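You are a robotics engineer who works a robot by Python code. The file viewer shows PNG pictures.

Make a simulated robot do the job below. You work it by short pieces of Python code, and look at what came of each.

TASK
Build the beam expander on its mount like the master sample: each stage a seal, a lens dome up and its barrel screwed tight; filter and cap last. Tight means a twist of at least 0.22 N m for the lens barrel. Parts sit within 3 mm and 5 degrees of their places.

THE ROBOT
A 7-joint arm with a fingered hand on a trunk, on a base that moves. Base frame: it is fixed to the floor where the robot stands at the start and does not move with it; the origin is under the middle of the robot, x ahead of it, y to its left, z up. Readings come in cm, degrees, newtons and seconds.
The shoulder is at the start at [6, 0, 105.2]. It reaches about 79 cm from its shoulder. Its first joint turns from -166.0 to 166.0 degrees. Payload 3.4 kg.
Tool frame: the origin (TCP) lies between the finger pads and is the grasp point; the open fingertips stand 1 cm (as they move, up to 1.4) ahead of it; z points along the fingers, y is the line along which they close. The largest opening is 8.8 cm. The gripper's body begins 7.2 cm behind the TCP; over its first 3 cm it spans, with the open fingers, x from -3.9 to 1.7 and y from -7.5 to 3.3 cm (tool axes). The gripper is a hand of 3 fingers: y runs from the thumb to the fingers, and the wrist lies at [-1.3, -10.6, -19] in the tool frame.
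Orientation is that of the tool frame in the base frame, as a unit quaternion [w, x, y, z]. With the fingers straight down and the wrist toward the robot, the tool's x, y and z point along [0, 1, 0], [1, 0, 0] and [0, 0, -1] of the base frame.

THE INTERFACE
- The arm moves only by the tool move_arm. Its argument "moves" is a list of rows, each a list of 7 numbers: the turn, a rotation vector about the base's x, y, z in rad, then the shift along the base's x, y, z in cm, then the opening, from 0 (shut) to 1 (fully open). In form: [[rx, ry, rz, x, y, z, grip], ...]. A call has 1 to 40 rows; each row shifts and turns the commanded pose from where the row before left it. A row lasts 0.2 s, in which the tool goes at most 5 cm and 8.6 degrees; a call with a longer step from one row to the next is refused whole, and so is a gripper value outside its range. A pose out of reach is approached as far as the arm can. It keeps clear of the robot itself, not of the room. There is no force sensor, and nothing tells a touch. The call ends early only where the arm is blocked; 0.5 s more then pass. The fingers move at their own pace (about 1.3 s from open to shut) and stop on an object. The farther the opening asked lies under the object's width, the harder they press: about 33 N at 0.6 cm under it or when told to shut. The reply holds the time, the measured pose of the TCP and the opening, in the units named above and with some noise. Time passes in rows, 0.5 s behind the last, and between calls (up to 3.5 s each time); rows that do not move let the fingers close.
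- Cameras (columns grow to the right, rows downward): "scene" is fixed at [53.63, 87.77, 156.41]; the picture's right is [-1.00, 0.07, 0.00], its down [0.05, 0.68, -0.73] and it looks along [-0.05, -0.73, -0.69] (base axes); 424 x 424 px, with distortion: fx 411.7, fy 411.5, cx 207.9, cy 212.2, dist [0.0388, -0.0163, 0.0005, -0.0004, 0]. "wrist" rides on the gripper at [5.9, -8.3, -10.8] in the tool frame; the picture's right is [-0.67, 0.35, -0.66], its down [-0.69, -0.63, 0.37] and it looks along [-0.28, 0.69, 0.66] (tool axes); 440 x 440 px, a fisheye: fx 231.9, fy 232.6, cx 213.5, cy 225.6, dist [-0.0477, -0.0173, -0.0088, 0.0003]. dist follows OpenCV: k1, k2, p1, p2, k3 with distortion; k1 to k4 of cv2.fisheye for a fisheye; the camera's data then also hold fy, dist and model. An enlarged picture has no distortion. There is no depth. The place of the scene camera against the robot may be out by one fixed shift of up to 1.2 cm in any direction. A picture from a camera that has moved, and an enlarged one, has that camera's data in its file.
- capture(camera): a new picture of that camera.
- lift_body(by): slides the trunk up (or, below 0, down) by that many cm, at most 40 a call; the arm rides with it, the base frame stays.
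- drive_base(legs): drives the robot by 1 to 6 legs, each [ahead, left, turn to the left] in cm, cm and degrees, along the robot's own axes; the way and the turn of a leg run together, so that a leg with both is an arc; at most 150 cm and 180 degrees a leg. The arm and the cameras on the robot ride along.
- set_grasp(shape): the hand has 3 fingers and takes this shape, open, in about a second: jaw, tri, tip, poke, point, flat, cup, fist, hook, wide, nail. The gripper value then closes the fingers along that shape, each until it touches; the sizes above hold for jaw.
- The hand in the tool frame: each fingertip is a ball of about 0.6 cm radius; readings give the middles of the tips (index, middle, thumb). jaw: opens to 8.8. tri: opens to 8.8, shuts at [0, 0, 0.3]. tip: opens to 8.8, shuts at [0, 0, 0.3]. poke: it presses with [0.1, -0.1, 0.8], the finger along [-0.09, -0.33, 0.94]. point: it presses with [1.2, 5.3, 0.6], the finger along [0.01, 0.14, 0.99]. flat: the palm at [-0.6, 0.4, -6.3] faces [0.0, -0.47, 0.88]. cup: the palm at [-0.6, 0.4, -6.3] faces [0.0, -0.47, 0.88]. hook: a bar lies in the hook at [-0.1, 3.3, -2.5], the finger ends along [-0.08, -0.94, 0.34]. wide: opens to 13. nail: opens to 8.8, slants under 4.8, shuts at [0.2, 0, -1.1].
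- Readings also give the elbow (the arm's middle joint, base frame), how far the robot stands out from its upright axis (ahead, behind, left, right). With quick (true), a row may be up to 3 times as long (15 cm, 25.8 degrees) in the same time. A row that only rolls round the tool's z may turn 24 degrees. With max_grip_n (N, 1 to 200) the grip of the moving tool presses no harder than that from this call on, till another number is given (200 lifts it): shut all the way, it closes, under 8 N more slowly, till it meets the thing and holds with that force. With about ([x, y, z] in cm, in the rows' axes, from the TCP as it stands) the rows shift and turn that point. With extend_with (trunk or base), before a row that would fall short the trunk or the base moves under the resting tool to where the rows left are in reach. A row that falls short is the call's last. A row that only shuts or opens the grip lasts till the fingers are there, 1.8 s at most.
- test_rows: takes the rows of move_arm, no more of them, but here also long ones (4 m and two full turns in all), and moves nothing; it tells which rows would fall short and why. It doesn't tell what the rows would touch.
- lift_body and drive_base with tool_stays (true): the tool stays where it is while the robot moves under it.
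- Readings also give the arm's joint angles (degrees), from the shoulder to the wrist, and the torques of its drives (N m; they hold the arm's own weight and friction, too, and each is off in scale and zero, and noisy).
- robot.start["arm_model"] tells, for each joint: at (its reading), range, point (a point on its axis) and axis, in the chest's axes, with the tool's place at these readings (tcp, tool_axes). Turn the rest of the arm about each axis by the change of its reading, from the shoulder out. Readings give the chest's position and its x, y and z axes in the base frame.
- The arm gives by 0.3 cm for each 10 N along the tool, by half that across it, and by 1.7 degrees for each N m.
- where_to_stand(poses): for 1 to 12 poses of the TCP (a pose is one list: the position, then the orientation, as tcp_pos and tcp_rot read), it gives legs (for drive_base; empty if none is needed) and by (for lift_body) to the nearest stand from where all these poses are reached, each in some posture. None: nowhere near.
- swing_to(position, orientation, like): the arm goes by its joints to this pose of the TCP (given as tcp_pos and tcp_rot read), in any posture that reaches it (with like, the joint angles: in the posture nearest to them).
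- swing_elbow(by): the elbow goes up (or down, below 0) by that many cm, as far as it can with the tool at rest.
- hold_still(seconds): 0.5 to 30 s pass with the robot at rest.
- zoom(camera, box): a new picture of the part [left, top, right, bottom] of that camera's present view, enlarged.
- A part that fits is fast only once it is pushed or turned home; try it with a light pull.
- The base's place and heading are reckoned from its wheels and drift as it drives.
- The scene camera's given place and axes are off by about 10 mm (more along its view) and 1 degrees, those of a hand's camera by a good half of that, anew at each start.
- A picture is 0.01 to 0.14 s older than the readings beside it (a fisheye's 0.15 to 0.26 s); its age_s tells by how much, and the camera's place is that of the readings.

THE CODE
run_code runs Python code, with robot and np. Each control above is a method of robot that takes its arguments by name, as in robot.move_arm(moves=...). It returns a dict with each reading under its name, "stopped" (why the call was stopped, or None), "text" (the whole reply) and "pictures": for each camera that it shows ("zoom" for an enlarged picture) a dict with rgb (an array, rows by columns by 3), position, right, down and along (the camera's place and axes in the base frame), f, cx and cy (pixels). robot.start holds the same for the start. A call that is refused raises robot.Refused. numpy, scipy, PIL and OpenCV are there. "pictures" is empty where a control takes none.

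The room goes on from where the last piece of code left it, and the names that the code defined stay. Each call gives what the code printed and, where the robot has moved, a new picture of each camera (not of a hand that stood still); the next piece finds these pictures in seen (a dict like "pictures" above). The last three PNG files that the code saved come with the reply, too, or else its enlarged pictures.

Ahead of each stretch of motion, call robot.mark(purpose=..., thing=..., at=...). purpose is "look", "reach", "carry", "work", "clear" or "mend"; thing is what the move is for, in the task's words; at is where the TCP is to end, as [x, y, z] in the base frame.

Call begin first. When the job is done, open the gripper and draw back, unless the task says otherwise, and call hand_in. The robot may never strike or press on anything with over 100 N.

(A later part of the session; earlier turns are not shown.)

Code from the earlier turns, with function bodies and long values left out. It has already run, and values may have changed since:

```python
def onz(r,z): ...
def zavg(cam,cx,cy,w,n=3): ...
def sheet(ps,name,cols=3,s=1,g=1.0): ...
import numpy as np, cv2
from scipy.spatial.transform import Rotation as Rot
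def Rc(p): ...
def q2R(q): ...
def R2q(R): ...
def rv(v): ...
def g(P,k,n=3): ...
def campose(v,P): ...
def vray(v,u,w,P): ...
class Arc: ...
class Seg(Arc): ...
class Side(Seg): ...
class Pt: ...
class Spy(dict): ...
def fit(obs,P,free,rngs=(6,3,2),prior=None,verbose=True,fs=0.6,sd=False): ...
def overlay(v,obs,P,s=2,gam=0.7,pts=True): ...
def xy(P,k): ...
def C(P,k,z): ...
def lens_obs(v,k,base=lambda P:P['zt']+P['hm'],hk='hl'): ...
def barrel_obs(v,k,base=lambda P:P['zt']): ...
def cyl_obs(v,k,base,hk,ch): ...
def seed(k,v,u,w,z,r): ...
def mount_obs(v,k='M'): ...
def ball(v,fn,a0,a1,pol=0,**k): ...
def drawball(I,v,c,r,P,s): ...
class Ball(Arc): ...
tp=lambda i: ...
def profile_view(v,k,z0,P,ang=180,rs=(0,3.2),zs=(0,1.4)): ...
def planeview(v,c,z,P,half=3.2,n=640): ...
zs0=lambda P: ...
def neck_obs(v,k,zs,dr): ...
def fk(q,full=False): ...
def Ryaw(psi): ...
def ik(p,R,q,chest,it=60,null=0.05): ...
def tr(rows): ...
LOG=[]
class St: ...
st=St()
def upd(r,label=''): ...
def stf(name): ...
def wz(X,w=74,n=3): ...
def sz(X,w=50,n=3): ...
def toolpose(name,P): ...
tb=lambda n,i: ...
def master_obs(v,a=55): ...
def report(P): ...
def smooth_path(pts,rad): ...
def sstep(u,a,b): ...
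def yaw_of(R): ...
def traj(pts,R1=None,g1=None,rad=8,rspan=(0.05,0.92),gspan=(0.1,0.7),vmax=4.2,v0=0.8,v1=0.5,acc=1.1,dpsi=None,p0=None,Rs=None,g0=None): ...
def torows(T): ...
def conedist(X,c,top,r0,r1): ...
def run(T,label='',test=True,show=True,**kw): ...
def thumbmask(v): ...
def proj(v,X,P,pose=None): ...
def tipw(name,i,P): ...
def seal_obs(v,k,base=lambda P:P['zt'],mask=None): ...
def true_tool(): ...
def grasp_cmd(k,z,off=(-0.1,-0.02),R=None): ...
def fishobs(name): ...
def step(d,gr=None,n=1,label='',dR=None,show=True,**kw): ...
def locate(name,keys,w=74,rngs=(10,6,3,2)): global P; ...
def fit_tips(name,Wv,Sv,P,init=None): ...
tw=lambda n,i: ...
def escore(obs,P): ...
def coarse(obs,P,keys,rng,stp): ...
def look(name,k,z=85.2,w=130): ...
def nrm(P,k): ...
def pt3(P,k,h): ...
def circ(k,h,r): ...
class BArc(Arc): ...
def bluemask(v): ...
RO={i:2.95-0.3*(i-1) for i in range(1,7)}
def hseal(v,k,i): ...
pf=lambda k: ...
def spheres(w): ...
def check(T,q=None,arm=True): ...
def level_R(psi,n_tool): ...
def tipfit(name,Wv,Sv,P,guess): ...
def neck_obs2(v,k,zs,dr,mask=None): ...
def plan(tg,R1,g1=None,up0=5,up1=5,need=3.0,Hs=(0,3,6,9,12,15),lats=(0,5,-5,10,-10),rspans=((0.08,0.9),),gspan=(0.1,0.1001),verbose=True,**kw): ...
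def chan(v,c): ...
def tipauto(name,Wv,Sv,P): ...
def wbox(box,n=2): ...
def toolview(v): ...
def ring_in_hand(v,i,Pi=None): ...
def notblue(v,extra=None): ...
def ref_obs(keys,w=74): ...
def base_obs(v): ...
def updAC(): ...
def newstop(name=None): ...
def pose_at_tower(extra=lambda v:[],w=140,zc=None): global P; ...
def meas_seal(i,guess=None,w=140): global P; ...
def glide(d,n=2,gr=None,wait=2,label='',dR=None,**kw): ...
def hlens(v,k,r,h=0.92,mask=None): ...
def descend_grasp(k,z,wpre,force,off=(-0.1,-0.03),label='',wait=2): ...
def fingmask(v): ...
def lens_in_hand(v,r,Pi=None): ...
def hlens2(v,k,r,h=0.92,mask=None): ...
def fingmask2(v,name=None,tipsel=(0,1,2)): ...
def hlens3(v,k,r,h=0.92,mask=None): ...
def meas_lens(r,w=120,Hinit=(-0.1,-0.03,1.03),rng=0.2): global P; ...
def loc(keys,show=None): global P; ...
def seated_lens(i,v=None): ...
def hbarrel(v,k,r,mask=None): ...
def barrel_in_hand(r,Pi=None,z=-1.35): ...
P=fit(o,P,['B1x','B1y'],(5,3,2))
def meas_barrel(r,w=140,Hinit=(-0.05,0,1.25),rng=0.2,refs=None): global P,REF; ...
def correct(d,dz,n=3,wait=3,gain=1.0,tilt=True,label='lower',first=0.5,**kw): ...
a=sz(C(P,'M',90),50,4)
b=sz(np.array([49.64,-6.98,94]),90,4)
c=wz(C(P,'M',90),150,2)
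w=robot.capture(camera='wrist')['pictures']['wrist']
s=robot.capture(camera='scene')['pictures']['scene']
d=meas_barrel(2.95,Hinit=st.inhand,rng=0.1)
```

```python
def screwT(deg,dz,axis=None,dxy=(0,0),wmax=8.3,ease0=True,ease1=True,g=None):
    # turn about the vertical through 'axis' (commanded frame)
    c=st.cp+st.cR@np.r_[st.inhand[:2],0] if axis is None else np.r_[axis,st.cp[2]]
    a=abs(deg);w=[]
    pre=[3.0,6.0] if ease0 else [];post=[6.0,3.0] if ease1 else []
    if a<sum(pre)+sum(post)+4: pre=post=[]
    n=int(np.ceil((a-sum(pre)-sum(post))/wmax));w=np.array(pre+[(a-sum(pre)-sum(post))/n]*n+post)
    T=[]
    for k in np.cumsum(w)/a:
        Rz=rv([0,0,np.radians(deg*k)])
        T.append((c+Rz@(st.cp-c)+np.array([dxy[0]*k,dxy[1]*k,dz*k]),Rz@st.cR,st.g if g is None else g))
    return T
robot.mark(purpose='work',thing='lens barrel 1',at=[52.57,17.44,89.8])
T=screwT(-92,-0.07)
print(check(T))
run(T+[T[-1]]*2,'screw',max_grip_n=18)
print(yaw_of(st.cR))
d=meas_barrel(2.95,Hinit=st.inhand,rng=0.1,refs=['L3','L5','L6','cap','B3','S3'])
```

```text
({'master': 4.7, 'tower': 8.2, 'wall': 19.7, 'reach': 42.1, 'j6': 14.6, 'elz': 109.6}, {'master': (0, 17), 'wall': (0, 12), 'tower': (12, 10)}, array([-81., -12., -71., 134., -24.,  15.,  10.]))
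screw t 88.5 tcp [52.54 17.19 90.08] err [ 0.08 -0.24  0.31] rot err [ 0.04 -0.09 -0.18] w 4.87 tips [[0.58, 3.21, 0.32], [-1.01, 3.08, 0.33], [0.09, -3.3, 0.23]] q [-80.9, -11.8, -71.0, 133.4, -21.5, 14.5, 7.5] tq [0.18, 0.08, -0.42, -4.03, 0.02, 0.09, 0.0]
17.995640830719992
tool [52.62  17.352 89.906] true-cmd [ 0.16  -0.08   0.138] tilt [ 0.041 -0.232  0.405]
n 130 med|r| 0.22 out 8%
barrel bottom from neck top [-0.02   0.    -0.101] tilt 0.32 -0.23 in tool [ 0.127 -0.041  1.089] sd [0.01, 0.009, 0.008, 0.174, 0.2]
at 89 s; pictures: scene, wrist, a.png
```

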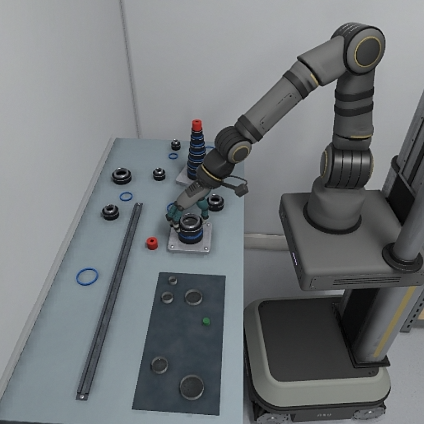

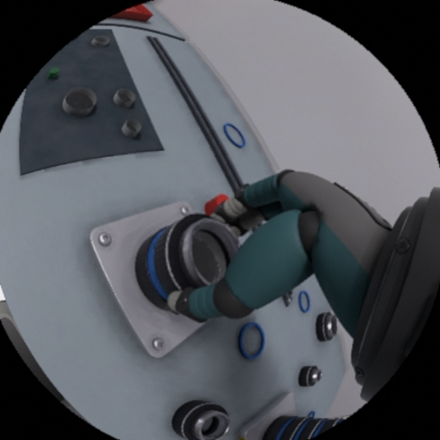

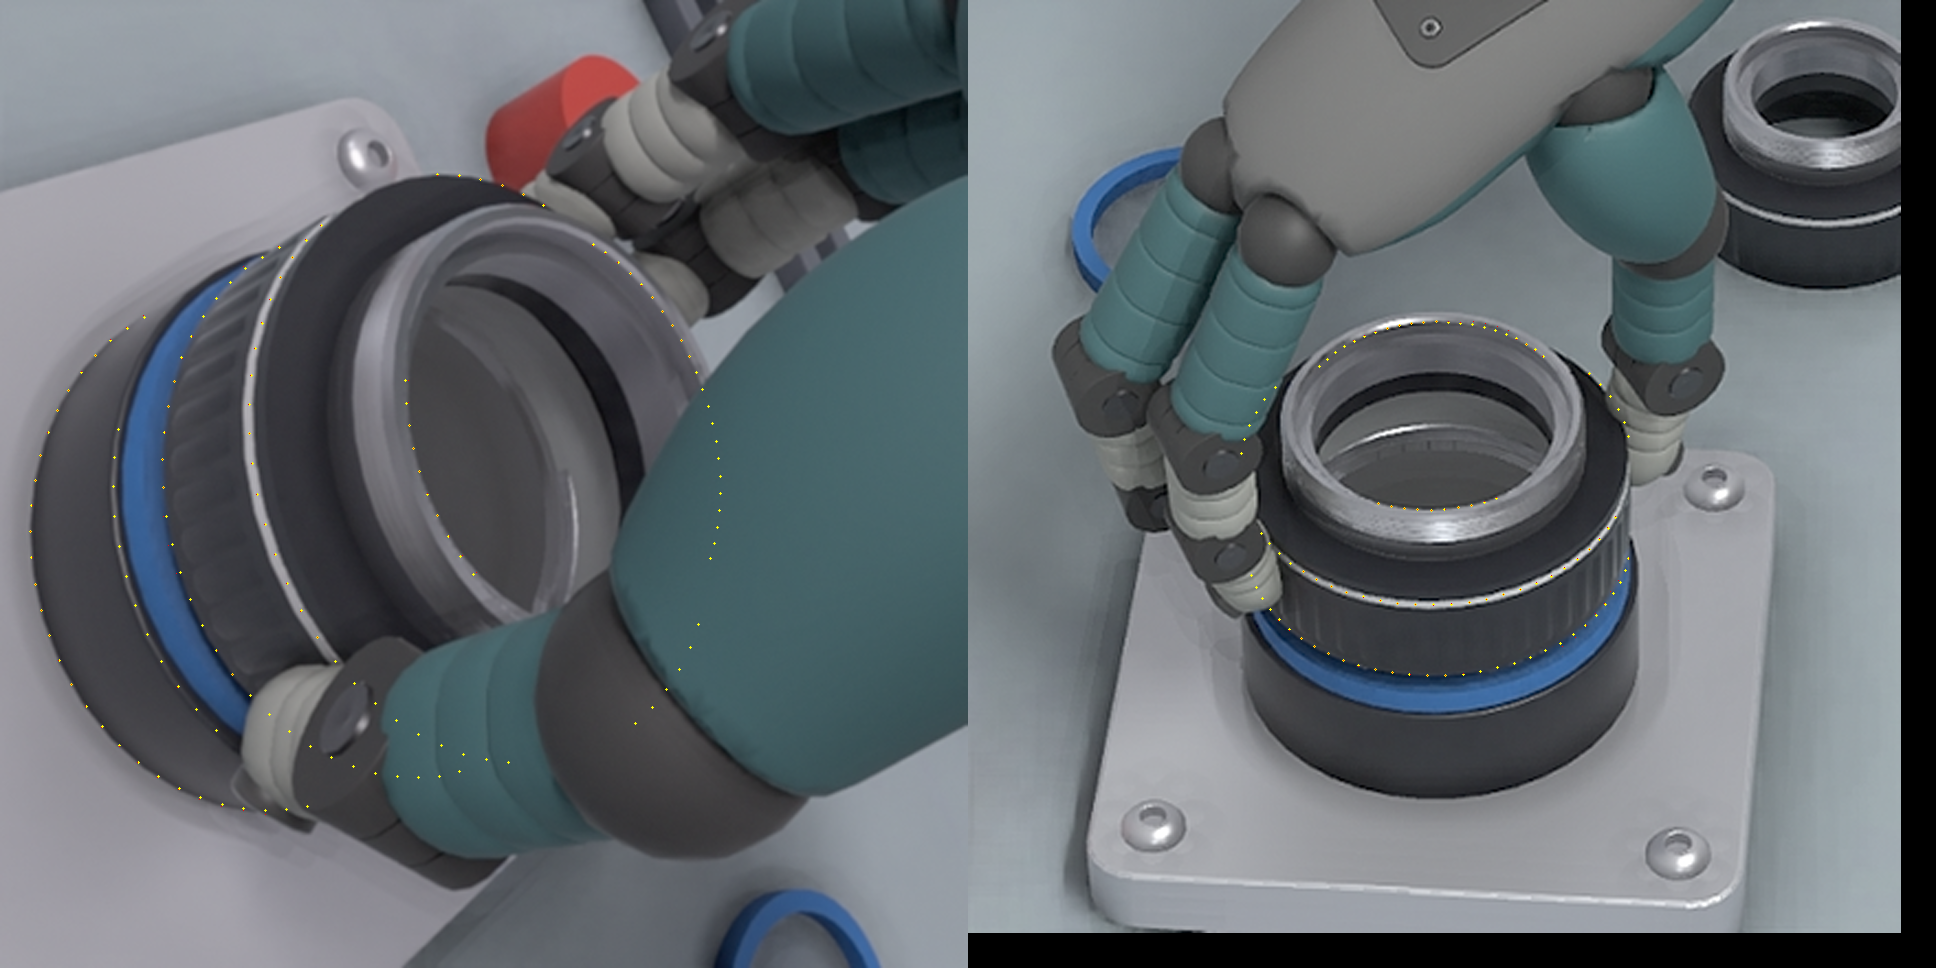

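```python
st.inhand=np.array([0.06,-0.05,1.09])
T=screwT(-183,-0.05)
print(check(T)); 
t=robot.test_rows(moves=torows(T));print(t['text'])
for a in (-30,-60,-90,-120,-150,-183): print(a+18,check(screwT(a,-0.05))[0:3])
```

```text
({'master': 15.8, 'tower': 8.2, 'wall': 15.6, 'reach': 49.2, 'j6': 14.1, 'elz': 117.1}, {'master': (12, 6), 'wall': (23, 12), 'tower': (23, 10)}, array([-38.,  43., -37.,  77.,  17., 104., 164.]))
every row is in reach
fingertips at the last pose, as now bent (base frame): [[49.5, 15.9, 89.5], [49.2, 17.5, 89.5], [55.6, 18.1, 89.5]]
-12 ({'master': 16.2, 'tower': 8.2, 'wall': 23.0, 'reach': 29.5, 'j6': 14.1, 'elz': 126.0}, {'master': (0, 11), 'wall': (1, 6), 'tower': (5, 10)}, array([-54.,  -3., -35., 133., -52.,  26.,  72.]))
-42 ({'master': 16.2, 'tower': 8.2, 'wall': 23.0, 'reach': 33.1, 'j6': 14.1, 'elz': 125.6}, {'master': (0, 11), 'wall': (1, 6), 'tower': (9, 10)}, array([-56.,   6., -31., 124., -46.,  46.,  98.]))
-72 ({'master': 15.9, 'tower': 8.2, 'wall': 23.0, 'reach': 38.3, 'j6': 14.1, 'elz': 124.0}, {'master': (12, 6), 'wall': (1, 6), 'tower': (12, 10)}, array([-55.,  17., -31., 111., -31.,  64., 113.]))
-102 ({'master': 15.8, 'tower': 8.2, 'wall': 19.6, 'reach': 43.3, 'j6': 14.1, 'elz': 121.5}, {'master': (12, 6), 'wall': (16, 13), 'tower': (16, 10)}, array([-51.,  29., -33.,  96., -16.,  80., 126.]))
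-132 ({'master': 15.8, 'tower': 8.2, 'wall': 16.3, 'reach': 47.2, 'j6': 14.1, 'elz': 118.9}, {'master': (12, 6), 'wall': (19, 13), 'tower': (19, 10)}, array([-45.,  38., -35.,  84.,  -0.,  95., 142.]))
-165 ({'master': 15.8, 'tower': 8.2, 'wall': 15.6, 'reach': 49.2, 'j6': 14.1, 'elz': 117.1}, {'master': (12, 6), 'wall': (23, 12), 'tower': (23, 10)}, array([-38.,  43., -37.,  77.,  17., 104., 164.]))
at 89 s; pictures: scene, wrist
```

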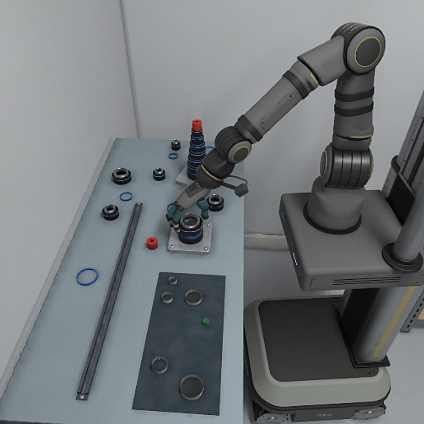

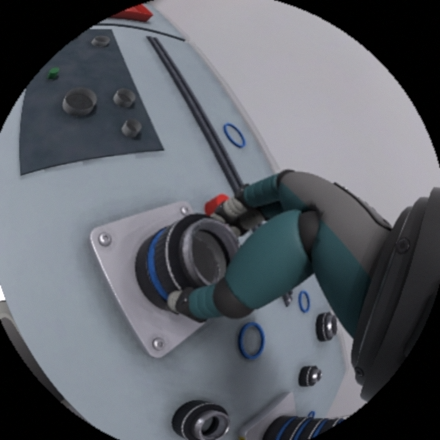

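```python
def scene_h(r,h0=None,n=6,free=('Hx','Hz'),v=None,Pb=None):
    if v is None:
        newstop();v=sz(pt3(P,'T',2.0),44,n)
    Q=dict(P if Pb is None else Pb);Q.update(Hx=P['Tx'],Hy=P['Ty'],Ha=0,Hb=0)
    if h0 is not None: Q['Hz']=P['Tz']+0.85+h0
    m=fingmask2(v);ri=r-0.87 if r>1.5 else 0.67
    o=[Arc(v,circ('H',1.5,r),-70,70,'ridge',mask=m),Arc(v,circ('H',2.62,ri),125,235,1,mask=m),Arc(v,circ('H',2.62,ri),-25,25,1,mask=m)]
    Q=coarse(o,Q,['Hz'],0.3,0.03)
    Q=fit(o,Q,list(free),(4,3,2),verbose=False,sd=True)
    print('scene: barrel bottom from neck top',(pt3(Q,'H',0)-pt3(Q,'T',0.85)).round(3),'tilt',round(Q['Ha'],2),round(Q['Hb'],2),'sd',round(Q['_sd']['Hz'],3))
    scene_h.v=v;scene_h.Q=Q
    return overlay(v,o,Q,2)
o0=scene_h(2.95,-0.1);v_a=scene_h.v
run(T+[T[-1]]*1,'screw')
o1=scene_h(2.95,-0.15);v_b=scene_h.v
sheet([o0,o1],'a.png',2)
```

```text
scene: barrel bottom from neck top [ 0.013  0.    -0.083] tilt 0 0 sd 0.006
screw t 93.8 tcp [52.47 17.39 89.81] err [ 0.14 -0.13  0.09] rot err [ 0.   -0.2  -0.14] w 4.94 tips [[0.49, 3.13, 0.27], [-0.87, 3.01, 0.29], [0.09, -3.3, 0.23]] q [-38.6, 44.3, -39.8, 76.2, 18.5, 105.0, 162.3] tq [-0.07, -6.96, -2.14, -4.1, 0.3, 0.68, -0.04]
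scene: barrel bottom from neck top [ 0.014  0.    -0.133] tilt 0 0 sd 0.006
at 94 s; pictures: scene, wrist, a.png
```

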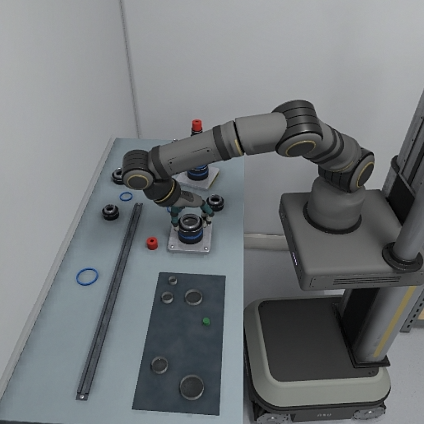

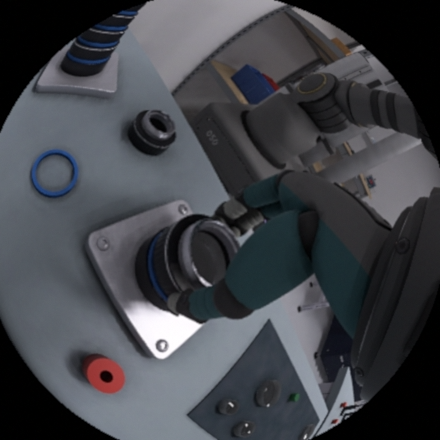

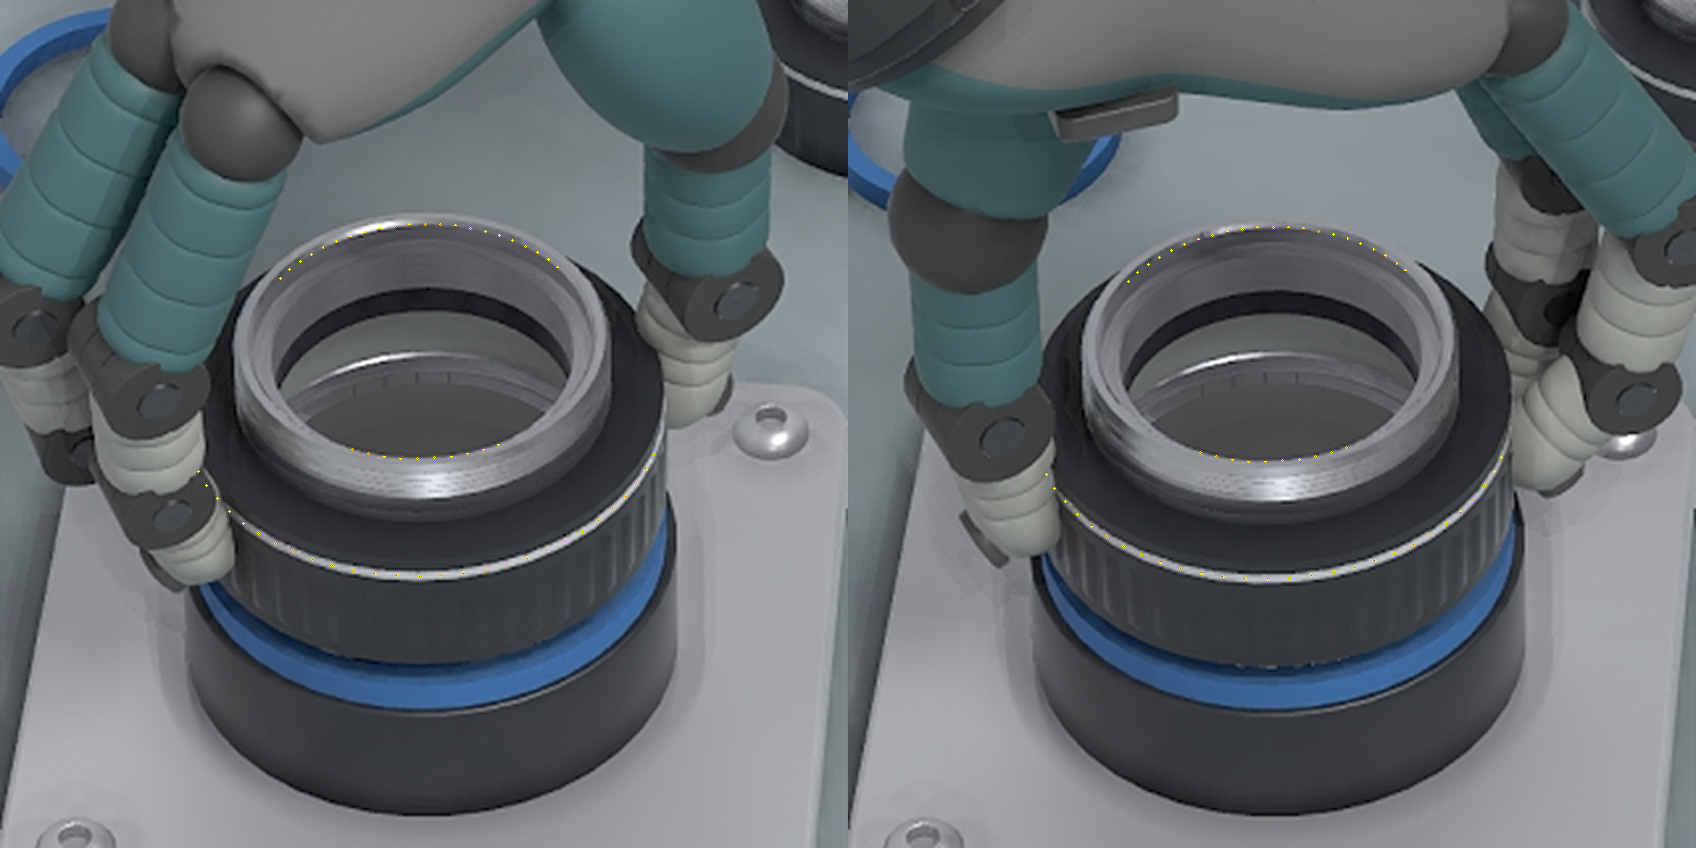

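```python
print(robot.start['arm_model'])
for i,(l,r) in enumerate(LOG):
    if 'joint angles' in r: print(i,l,r['time'],r['tcp_pos'],r['gripper_width'],np.round(r['joint angles']).astype(int).tolist(),r['joint torques'])
```

```text
{'at': [-86.38, 6.48, -12.73, 79.9, -34.15, 83.41, 74.72], 'range': [[-164.0, 164.0], [-84.0, 118.0], [-147.0, 147.0], [2.0, 147.0], [-164.0, 164.0], [-115.0, 115.0], [-172.0, 172.0]], 'point': [[6.07, -0.1, -15.32], [6.08, -0.11, 0.03], [6.14, 0.76, 7.79], [7.25, 6.06, 25.53], [9.87, 15.39, 29.61], [15.74, 35.63, 31.02], [19.95, 35.63, 25.43]], 'axis': [[-0.0007, 0.0011, -1.0], [-0.998, 0.0631, 0.0008], [0.0079, 0.1116, 0.9937], [-0.9597, 0.2801, -0.0239], [0.2781, 0.9582, 0.0667], [-0.7709, 0.264, -0.5797], [0.6012, 0.0009, -0.7991]], 'slides': [False, False, False, False, False, False, False], 'tcp': [26.32, 36.92, 12.03], 'tool_axes': [[-0.0001, 1.0, 0.0011], [1.0, 0.0001, -0.0007], [-0.0007, 0.0011, -1.0]]}
0 drive 1.8 [35.35, 47.18, 117.14] 8.78 [-86, 7, -13, 80, -34, 84, 75] [0.18, -5.22, -0.95, -5.34, -0.64, -0.22, 0.06]
1 lift 3.1 [35.34, 47.06, 112.18] 8.78 [-86, 6, -13, 80, -34, 83, 75] [0.44, -4.59, -1.02, -5.3, -0.59, -0.24, 0.06]
2 hover S1 8.5 [66.41, -21.29, 88.23] 6.89 [-111, -71, -108, 56, -46, 53, -31] [-0.01, 9.24, 2.63, -2.08, 0.16, -0.41, 0.04]
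3 down S1 9.7 [65.93, -20.84, 85.97] 6.89 [-109, -72, -109, 61, -47, 50, -30] [0.78, 8.38, 2.8, -2.09, 0.13, -0.47, -0.02]
4 close S1 11.1 [65.79, -20.87, 86.22] 4.56 [-109, -72, -109, 61, -47, 50, -30] [-0.44, 7.38, 1.79, -1.69, -0.01, 0.09, -0.04]
5 reopen, down 12.8 [65.72, -20.77, 85.91] 6.75 [-108, -72, -109, 62, -47, 49, -30] [0.34, 7.47, 1.67, -1.7, -0.07, 0.42, -0.02]
6 close S1 13.6 [65.71, -20.75, 85.94] 5.82 [-108, -72, -109, 62, -47, 49, -30] [-0.05, 7.15, 1.48, -1.75, -0.11, 0.19, -0.03]
7 lift S1 15.1 [65.74, -20.59, 88.79] 5.16 [-109, -69, -107, 61, -46, 52, -29] [1.2, 8.79, 2.99, -2.47, 0.2, -0.3, -0.07]
8 down S1 16.4 [65.7, -20.91, 85.91] 6.6 [-108, -72, -109, 62, -47, 49, -30] [0.87, 7.75, 2.37, -1.68, -0.04, -0.18, -0.07]
9 close S1 17.2 [65.67, -20.9, 85.91] 5.58 [-108, -72, -109, 62, -47, 49, -30] [-0.18, 7.97, 2.08, -2.3, 0.0, -0.06, 0.0]
10 wait 17.9 [65.69, -20.9, 85.92] 5.29 [-108, -72, -109, 62, -47, 50, -30] [0.49, 7.61, 2.07, -1.81, -0.03, -0.07, -0.04]
11 lift S1 19.3 [65.87, -20.84, 87.31] 4.91 [-109, -71, -108, 61, -47, 51, -30] [-0.07, 8.89, 2.91, -2.72, 0.2, -0.31, 0.0]
12 nail 20.2 [65.89, -20.84, 87.32] 7.78 [-109, -71, -108, 61, -47, 51, -30] [0.36, 8.76, 2.88, -2.44, 0.14, -0.37, 0.0]
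13 nail 4.8 22.6 [65.89, -20.84, 87.31] 4.68 [-109, -71, -108, 61, -47, 51, -30] [0.39, 8.7, 2.88, -2.45, 0.18, -0.38, 0.0]
14 nails down 24.5 [65.88, -20.91, 85.16] 5.56 [-109, -73, -109, 61, -48, 48, -30] [0.92, 5.82, 0.2, -1.19, -0.61, 0.62, -0.03]
15 shut 25.3 [65.87, -21.06, 85.12] 5.34 [-109, -73, -109, 61, -48, 48, -30] [0.91, 6.46, 0.79, -0.78, -0.4, 0.52, -0.07]
16 wait 25.9 [65.94, -20.98, 84.89] 5.04 [-109, -73, -109, 62, -48, 48, -30] [1.13, 6.82, 1.24, -1.66, -0.32, 0.26, -0.12]
17 wait 26.2 [65.94, -20.98, 84.89] 5.04 [-109, -73, -109, 62, -48, 48, -30] [1.17, 6.94, 1.26, -1.48, -0.32, 0.26, -0.07]
18 lift S1 27.5 [65.79, -20.95, 87.01] 5.04 [-109, -71, -108, 60, -47, 51, -30] [0.65, 8.91, 3.03, -2.65, 0.21, -0.3, -0.05]
19 over mount 32.0 [52.64, 17.49, 89.69] 4.25 [-89, -18, -80, 134, -34, 15, 21] [0.51, 0.91, 0.29, -4.82, -0.1, -0.53, -0.03]
20 hover S1 35.5 [64.83, -14.42, 86.37] 5.76 [-110, -74, -105, 62, -39, 61, -55] [0.83, 8.52, 2.85, -1.77, 0.35, -0.31, -0.01]
21 nails down, shut 37.5 [64.42, -14.67, 84.96] 4.99 [-109, -74, -107, 64, -37, 58, -56] [0.64, 5.63, 0.56, -0.04, -0.57, 0.47, -0.15]
22 wait 38.2 [64.42, -14.67, 84.96] 5.0 [-109, -74, -107, 64, -37, 58, -56] [0.26, 6.03, 0.45, -0.39, -0.57, 0.59, -0.12]
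23 lift S1 39.2 [64.34, -14.72, 86.61] 5.02 [-109, -72, -106, 63, -36, 60, -56] [-0.05, 8.65, 3.13, -2.55, 0.37, -0.12, -0.06]
24  39.9 [64.35, -14.72, 86.6] 5.02 [-109, -72, -106, 63, -36, 60, -56] [0.46, 8.38, 3.02, -2.22, 0.34, -0.22, 0.01]
25  40.6 [64.35, -14.72, 86.6] 5.02 [-109, -72, -106, 63, -36, 60, -56] [0.34, 8.48, 2.95, -2.18, 0.35, -0.24, 0.0]
26  41.3 [64.35, -14.72, 86.6] 5.02 [-109, -72, -106, 63, -36, 60, -56] [0.44, 8.39, 2.97, -2.22, 0.33, -0.22, 0.02]
27 over mount 45.8 [52.44, 17.44, 89.44] 5.02 [-80, -9, -70, 134, -18, 13, 8] [0.84, -0.46, -0.17, -5.16, -0.05, -0.47, -0.01]
28 lower 46.7 [52.5, 17.38, 88.93] 5.02 [-83, -9, -74, 134, -17, 12, 7] [-0.03, -0.05, -0.48, -4.85, 0.03, -0.54, -0.05]
29 seal down 48.0 [52.56, 17.25, 88.23] 5.02 [-91, -8, -82, 135, -14, 10, 4] [-0.17, 0.27, -0.51, -4.69, 0.02, -0.55, -0.05]
30 release 49.3 [52.57, 17.25, 88.24] 6.07 [-91, -8, -82, 135, -14, 10, 4] [0.4, 0.0, -0.22, -4.98, -0.04, -0.49, 0.02]
31 hover L1 52.5 [56.19, 44.08, 89.55] 8.27 [-77, 34, -43, 94, 9, 27, 24] [1.02, -6.88, -2.67, -4.78, -0.14, -0.48, -0.07]
32 jaw 53.4 [56.2, 43.96, 89.5] 7.87 [-77, 34, -42, 94, 9, 27, 24] [0.26, -6.49, -2.74, -5.25, -0.11, -0.45, 0.01]
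33 down L1 55.4 [56.23, 43.95, 86.45] 5.6 [-75, 37, -40, 96, 10, 22, 24] [0.99, -6.45, -2.57, -5.24, -0.05, -0.54, -0.04]
34 close L1 56.9 [56.25, 43.94, 86.45] 4.12 [-75, 37, -40, 96, 10, 22, 24] [0.49, -6.75, -2.77, -5.04, -0.12, -0.39, -0.03]
35 lift L1 58.0 [56.09, 43.92, 87.88] 4.08 [-76, 35, -41, 95, 10, 24, 24] [0.58, -6.5, -2.69, -5.46, -0.14, -0.37, 0.0]
36 lens over mount 61.7 [52.51, 17.44, 90.46] 3.96 [-80, -12, -69, 133, -27, 16, 16] [-0.02, -0.21, -0.21, -5.42, 0.0, -0.55, -0.06]
37 lens over seat 62.8 [52.32, 18.08, 89.93] 4.01 [-80, -11, -69, 134, -26, 15, 17] [0.22, -0.8, 0.03, -5.08, -0.05, -0.28, 0.0]
38 seat 63.7 [52.49, 18.01, 89.86] 4.09 [-82, -11, -70, 134, -26, 14, 16] [0.59, -0.47, -0.07, -5.04, -0.1, -0.5, 0.0]
39 seat 64.4 [52.34, 18.07, 89.81] 4.09 [-82, -11, -70, 134, -26, 14, 16] [0.6, -0.44, -0.11, -5.03, -0.08, -0.42, 0.03]
40 release 65.6 [52.34, 18.06, 89.81] 6.03 [-82, -11, -70, 134, -26, 14, 16] [0.45, -0.34, -0.1, -5.04, -0.08, -0.46, 0.01]
41 hover B1 68.5 [73.61, 18.24, 89.08] 7.31 [-150, -55, -122, 74, -54, 39, 12] [0.57, 8.23, 2.37, -4.09, -0.08, -0.47, 0.02]
42 down B1 69.9 [73.8, 17.82, 86.49] 7.31 [-150, -57, -124, 75, -56, 36, 13] [0.8, 7.98, 2.24, -3.72, -0.15, -0.55, 0.04]
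43 close B1 71.5 [73.8, 17.84, 86.48] 5.4 [-150, -57, -124, 75, -56, 36, 13] [0.08, 7.91, 2.26, -3.98, -0.07, -0.49, 0.04]
44 lift B1 72.7 [73.81, 17.92, 88.71] 5.25 [-150, -56, -122, 74, -54, 38, 12] [-0.21, 7.72, 2.61, -4.18, 0.0, -0.42, -0.04]
45 reopen 74.6 [73.83, 17.95, 88.71] 7.25 [-150, -56, -122, 74, -54, 39, 12] [0.34, 8.09, 2.3, -4.05, -0.09, -0.46, 0.01]
46 down B1 75.8 [73.37, 18.31, 86.31] 7.24 [-149, -58, -121, 77, -60, 36, 16] [0.06, 7.8, 2.48, -4.23, -0.21, -0.52, 0.03]
47 close B1 77.5 [73.39, 18.35, 86.27] 5.17 [-149, -58, -121, 77, -60, 36, 16] [0.41, 7.86, 2.43, -4.02, -0.15, -0.5, 0.0]
48 lift B1 78.5 [73.3, 18.47, 88.29] 5.13 [-148, -57, -119, 76, -59, 39, 15] [0.36, 8.39, 2.8, -4.2, -0.07, -0.43, -0.03]
49 barrel over mount 82.6 [52.6, 17.31, 91.38] 5.21 [-122, -68, -89, 96, -32, 78, -77] [0.25, 6.07, 3.56, -2.22, 0.51, -0.07, 0.04]
50 lower 84.1 [52.45, 17.41, 90.1] 5.13 [-121, -69, -90, 98, -34, 76, -77] [0.06, 6.01, 3.59, -1.65, 0.7, -0.06, 0.04]
51 lower 85.4 [52.49, 17.36, 90.0] 5.12 [-121, -69, -90, 98, -34, 76, -77] [0.14, 5.94, 3.09, -1.25, 0.41, 0.25, 0.06]
52 screw 88.5 [52.54, 17.19, 90.08] 4.87 [-81, -12, -71, 133, -22, 14, 8] [0.18, 0.08, -0.42, -4.03, 0.02, 0.09, 0.0]
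53 screw 93.8 [52.47, 17.39, 89.81] 4.94 [-39, 44, -40, 76, 18, 105, 162] [-0.07, -6.96, -2.14, -4.1, 0.3, 0.68, -0.04]
at 94 s; pictures: none, as the robot has not moved
```

```python
from scipy.optimize import least_squares
free=[0,1,2,3,7,11,12,13,18,19,20,23,24,25,26,27,28,29,30,31,32,33,35,36,40,41,42,44,45,46,48,49,50]
def gravq(qd,x):
    p,R,ax,pt=fk(np.radians(qd),True);p=p/100;pt=pt/100
    g=np.array([0,0,9.81])
    ms=[(x[0],(pt[2]+pt[3])/2,3),(x[1],pt[3],3),(x[2],(pt[4]+pt[5])/2,5),(x[3],pt[5],5),(x[4],p+R@x[5:8],7)]
    t=np.zeros(7)
    for m,c,nj in ms:
        for j in range(nj): t[j]+=ax[j]@np.cross(c-pt[j],m*g)
    return t
def tq_model(qd,x,sg): return gravq(qd,x)*x[8:15]+x[15:22]+x[22:29]*sg
def sgn(i):
    a=np.array(LOG[i][1]['joint angles']);b=np.array(LOG[max(i-1,0)][1]['joint angles']);return np.tanh((a-b)/1.0)
SDT=np.array([.35,.25,.15,.2,.05,.05,.035])
x0=np.r_[1,1,.5,.5,1,0,-.05,-.1,np.ones(7),np.zeros(14)];sx=np.r_[1,1,1,1,1,.03,.05,.05,np.ones(7)*.05,np.ones(7)*.3,np.ones(7)*.2]
def resf(x): return np.r_[np.concatenate([(tq_model(LOG[i][1]['joint angles'],x,sgn(i))-LOG[i][1]['joint torques'])/SDT for i in free]),(x-x0)/sx]
GX=least_squares(resf,x0).x;print(GX.round(3))
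Rr=np.array([LOG[i][1]['joint torques']-tq_model(LOG[i][1]['joint angles'],GX,sgn(i)) for i in free]);print(Rr.std(0).round(3))
def wrench(i=-1,verbose=True,fr=True):
    i=i%len(LOG);r=LOG[i][1];qd=r['joint angles']
    t=(np.array(r['joint torques'])-tq_model(qd,GX,sgn(i)*fr))/GX[8:15]
    p,R,ax,pt=fk(np.radians(qd),True)
    J=np.r_[np.cross(ax,(p-pt)/100).T,ax.T]   # wrench the hand exerts
    A=np.r_[J.T/SDT[:,None],np.diag([1/5,1/5,1/20,1/0.08,1/0.08,1/1.])];b=np.r_[t/SDT,np.zeros(6)]
    w=np.linalg.lstsq(A,b,rcond=None)[0];sd=np.sqrt(np.diag(np.linalg.inv(A.T@A)))
    if verbose: print(i,LOG[i][0],'excess',t.round(2),'F',w[:3].round(1),'M',w[3:].round(3),'sd',sd.round(2))
    return w
for i in (14,21,49,50,51,52,53): wrench(i)
```

```text
[ 1.09   0.087  1.764 -0.376  0.613 -0.002 -0.019 -0.137  1.     0.873  0.869  1.176  1.064  0.953  1.001  0.384  0.279 -0.859 -0.128 -0.081  0.013 -0.046
  0.128  0.032  0.112 -0.039  0.018  0.046 -0.002]
[0.342 0.238 0.104 0.236 0.057 0.041 0.037]
14 nails down excess [ 0.54 -3.41 -3.09  1.08 -0.75  1.11 -0.03] F [-2.6 -0.2 -7.1] M [-0.108  0.079 -0.101] sd [0.51 0.36 0.4  0.07 0.08 0.06]
21 nails down, shut excess [ 0.17 -3.29 -2.75  1.89 -0.9   0.78 -0.15] F [-1.4  0.5 -7.8] M [-0.133  0.043  0.115] sd [0.49 0.36 0.39 0.07 0.08 0.06]
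49 barrel over mount excess [-0.25  0.38  0.08 -0.13  0.02 -0.06  0.04] F [0.2 0.1 0.4] M [-0.034  0.    -0.045] sd [0.45 0.42 0.44 0.07 0.08 0.06]
50 lower excess [-0.37  0.35  0.32  0.3   0.23  0.04  0.04] F [-0.8  0.6  0.8] M [-0.033 -0.013 -0.014] sd [0.45 0.42 0.44 0.07 0.08 0.06]
51 lower excess [-0.29  0.28 -0.36  0.61 -0.05  0.35  0.06] F [-1.5 -0.3 -0.7] M [-0.082 -0.025 -0.007] sd [0.45 0.42 0.44 0.07 0.08 0.06]
52 screw excess [-0.33  0.48 -0.58  0.87  0.04  0.66  0.  ] F [-2.6 -1.4 -0.2] M [-0.017  0.038 -0.085] sd [0.91 0.44 1.17 0.07 0.08 0.07]
53 screw excess [-0.57  0.    0.46 -0.12  0.54  0.16 -0.04] F [-0.4  1.9  0.1] M [ 0.077  0.02  -0.106] sd [0.48 0.33 0.44 0.06 0.08 0.05]
at 94 s; pictures: none, as the robot has not moved
```

```python
glide([0,0,-0.25],n=2,wait=2,label='press')
wrench()
o2=scene_h(2.95,-0.2);v_c=scene_h.v
sheet([o1,o2],'a.png',2)
```

```text
press t 94.9 tcp [52.44 17.37 89.77] err [ 0.11 -0.15  0.3 ] rot err [ 0.   -0.2  -0.14] w 5.0 tips [[0.51, 3.09, 0.45], [-0.87, 3.01, 0.29], [0.03, -3.42, 0.32]] q [-38.6, 44.3, -39.8, 76.3, 18.5, 104.9, 162.3] tq [0.08, -5.76, -1.45, -2.86, 0.5, 0.3, -0.08]
54 press excess [-0.29  1.41  1.38  0.97  0.75 -0.18 -0.08] F [-1.2  2.1 -4.7] M [ 0.071  0.008 -0.088] sd [0.48 0.33 0.44 0.06 0.08 0.05]
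scene: barrel bottom from neck top [ 0.013  0.    -0.134] tilt 0 0 sd 0.006
at 95 s; pictures: scene, wrist, a.png
```

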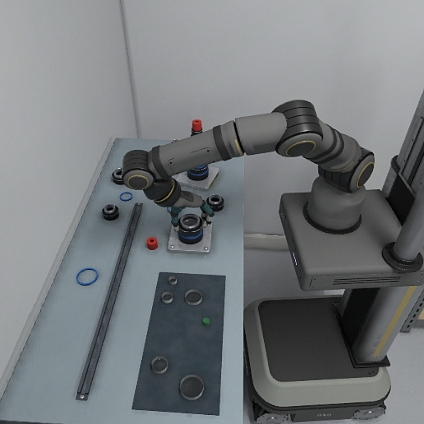

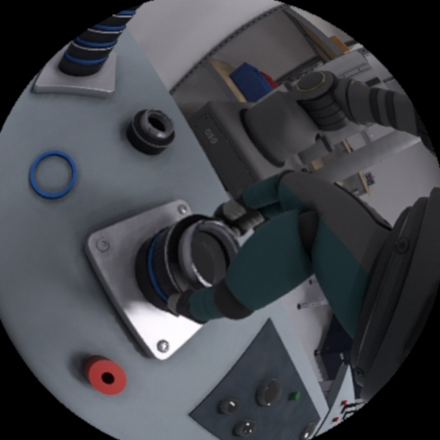

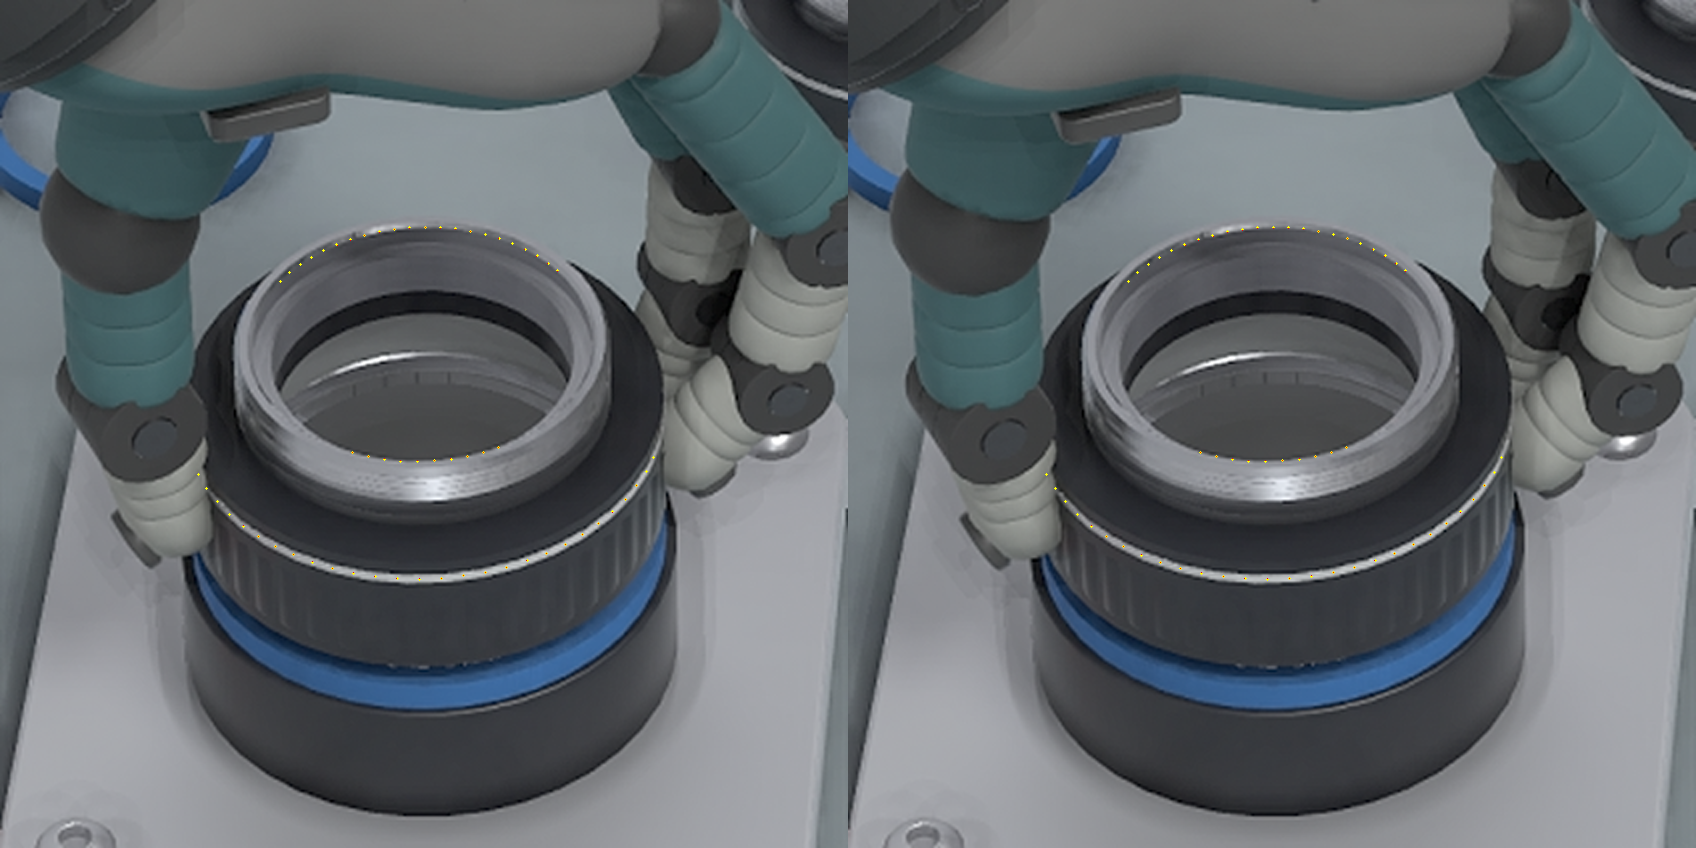

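```python
st.psi=-165.0
print(yaw_of(st.cR))
def rollT(psi0,psi1,w,g,p1=None,p0=None,R0=None,pm=None):
    # pure rolls round the vertical; small shifts/levelling go into the slow first and last rows
    p0=st.cp if p0 is None else p0;R0=st.cR if R0 is None else R0;p1=p0 if p1 is None else np.array(p1,float);pm=p1 if pm is None else np.array(pm,float)
    a=abs(psi1-psi0);s=np.sign(psi1-psi0)
    e=[4.0,8.0]+([13.0] if w>15 else [])
    if a<2*sum(e)+w*0.7: 
        n=max(2,int(np.ceil(a/6.5)));ws=np.diff(sstep(np.linspace(0,1,n+1),0,1))*0.5*a+0.5*a/n
    else:
        n=int(np.ceil((a-2*sum(e))/w));ws=np.array(e+[(a-2*sum(e))/n]*n+e[::-1])
    T=[];N=len(ws)
    for j,c in enumerate(np.cumsum(ws)):
        p=p0+(pm-p0)*min(1,(j+1)/2)+(p1-pm)*max(0,(j+3-N)/2)
        T.append((p,Ryaw(psi0+s*c),g))
    return T
AX=np.array([52.43,17.507])
def back_and_grip(i,psi1,zc,force,w=16,extra=1.6):
    go=min(1,(2*RO[i]+extra)/8.8)
    T=[(st.cp,st.cR,go)]+rollT(st.psi,psi1,w,go,np.r_[AX,zc])
    T+=[(T[-1][0],T[-1][1],0.0)]
    c=check(T[::2]);
    assert c[0]['master']>2.0,c
    r=run(T,'back',show=False,max_grip_n=force);assert r is not None and not r['stopped']
    st.psi=psi1;print('back t',r['time'],'err',(st.p-st.cp).round(2),'w',st.w,'q',r['joint angles'],'clear',c[0]['master'])
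def turn(psi1,w=12,pitch=0.1,rest=0,**kw):
    dz=-abs(psi1-st.psi)/360*pitch
    T=rollT(st.psi,psi1,w,0.0,st.cp+[0,0,dz],pm=st.cp+[0,0,dz/2])
    r=run(T+[T[-1]]*rest,'turn',show=False,**kw);assert r is not None
    st.psi=psi1;print('turn t',r['time'],'err',(st.p-st.cp).round(2),'rot',np.degrees(Rot.from_matrix(st.R@st.cR.T).as_rotvec()).round(2),'w',st.w,'tips',st.tips.tolist(),'q',r['joint angles']);wrench()
robot.mark(purpose='work',thing='lens barrel 1',at=[52.57,17.44,89.9])
back_and_grip(1,113,89.9,18);wrench()
o3=scene_h(2.95,-0.14)
```

```text
-165.00435916927998
Traceback (most recent call last):
  File "code88", line 23, in back_and_grip
    c=check(T[::2]);
  File "code46", line 13, in check
    q,e,el=ik(p,R,q,st.chest,5,null=0); res['j6']=min(res['j6'],abs(np.degrees(q[5]))); res['elz']=min(res['elz'],el[2])
           ~~^^^^^^^^^^^^^^^^^^^^^^^^^
  File "code17", line 24, in ik
    pp,RR,ax,pt=fk(q,True)
                ~~^^^^^^^^
  File "code17", line 15, in fk
    axs.append(R@AX[i]);pts_.append(R@PT[i]+t)
               ~^~~~~~
ValueError: matmul: Input operand 1 does not have enough dimensions (has 0, gufunc core with signature (n?,k),(k,m?)->(n?,m?) requires 1)
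at 95 s; pictures: none, as the robot has not moved
```

```python
AXC=np.array([52.43,17.507])
AX=np.array(robot.start['arm_model']['axis'],float);AX/=np.linalg.norm(AX,axis=1)[:,None]
print(fk(st.q)[0]+st.chest,st.p)
def back_and_grip(i,psi1,zc,force,w=16,extra=1.6):
    go=min(1,(2*RO[i]+extra)/8.8)
    T=[(st.cp,st.cR,go)]+rollT(st.psi,psi1,w,go,np.r_[AXC,zc])
    T+=[(T[-1][0],T[-1][1],0.0)]
    c=check(T);
    assert c[0]['master']>2.0,c
    r=run(T,'back',show=False,max_grip_n=force);assert r is not None and not r['stopped']
    st.psi=psi1;print('back t',r['time'],'err',(st.p-st.cp).round(2),'w',st.w,'q',r['joint angles'],'clear',c[0]['master'])
assert np.linalg.norm(fk(st.q)[0]+st.chest-st.p)<1
back_and_grip(1,113,89.9,18);wrench()
o3=scene_h(2.95,-0.14)
```

```text
[52.511 17.247 89.775] [52.44 17.37 89.77]
back t 102.1 err [ 0.02 -0.22  0.08] w 5.37 q [-123.1, -69.3, -90.9, 95.7, -33.3, 78.5, -79.5] clear 4.1
55 back excess [ 0.21 -0.08  0.21 -0.12 -0.03 -0.03 -0.02] F [ 0.3 -0.2  0.5] M [-0.    -0.009  0.013] sd [0.45 0.41 0.43 0.07 0.08 0.06]
scene: barrel bottom from neck top [ 0.009  0.    -0.135] tilt 0 0 sd 0.021
at 102 s; pictures: scene, wrist, 1209_zoom.png, 1210_zoom.png, 1211_zoom.png
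```

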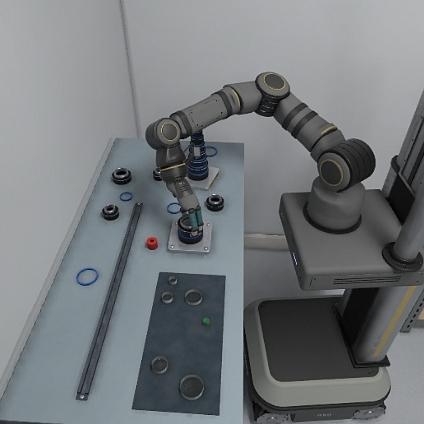

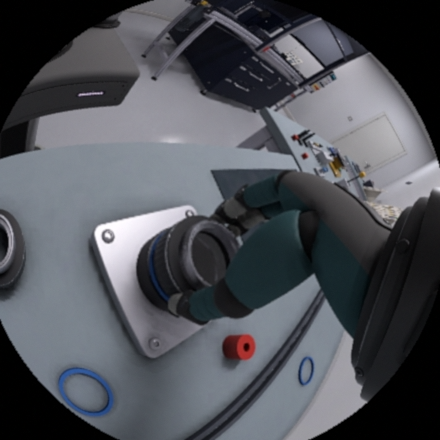

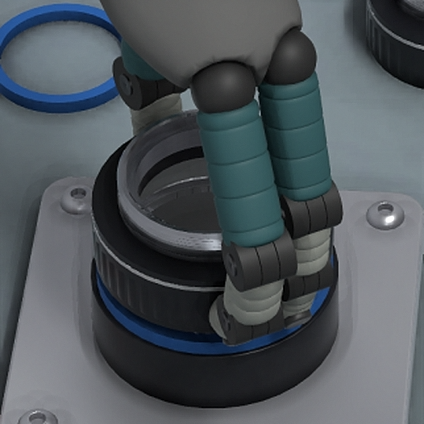

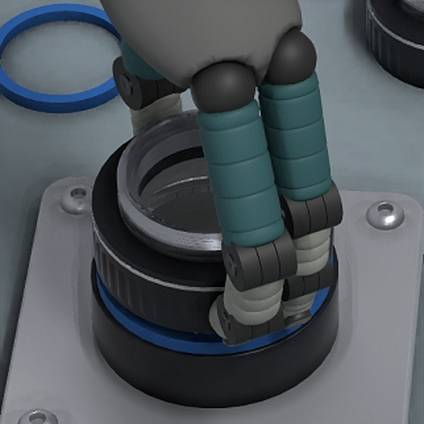

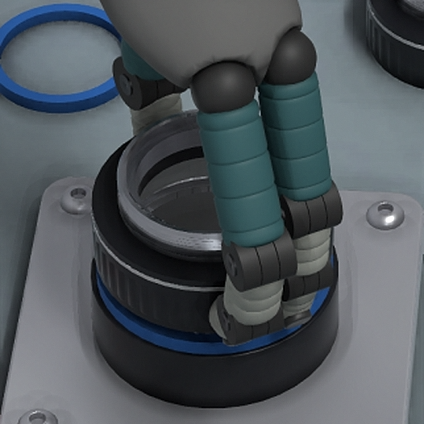

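```python
turn(-165)
o4=scene_h(2.95,-0.2);v_d=scene_h.v
sheet([o2,o4],'a.png',2)
```

```text
turn t 107.7 err [ 0.08 -0.26  0.12] rot [-0.07 -0.09  0.11] w 5.03 tips [[0.6, 3.24, 0.32], [-1.0, 3.24, 0.27], [0.05, -3.17, 0.28]] q [-36.8, 43.3, -36.2, 75.9, 15.8, 104.6, 164.4]
56 turn excess [-0.89 -1.14 -0.38  0.11  0.14  0.6   0.1 ] F [-1.6  0.5  3. ] M [ 0.054 -0.025 -0.157] sd [0.48 0.33 0.44 0.06 0.08 0.05]
scene: barrel bottom from neck top [ 0.014  0.    -0.209] tilt 0 0 sd 0.006
at 108 s; pictures: scene, wrist, a.png
```

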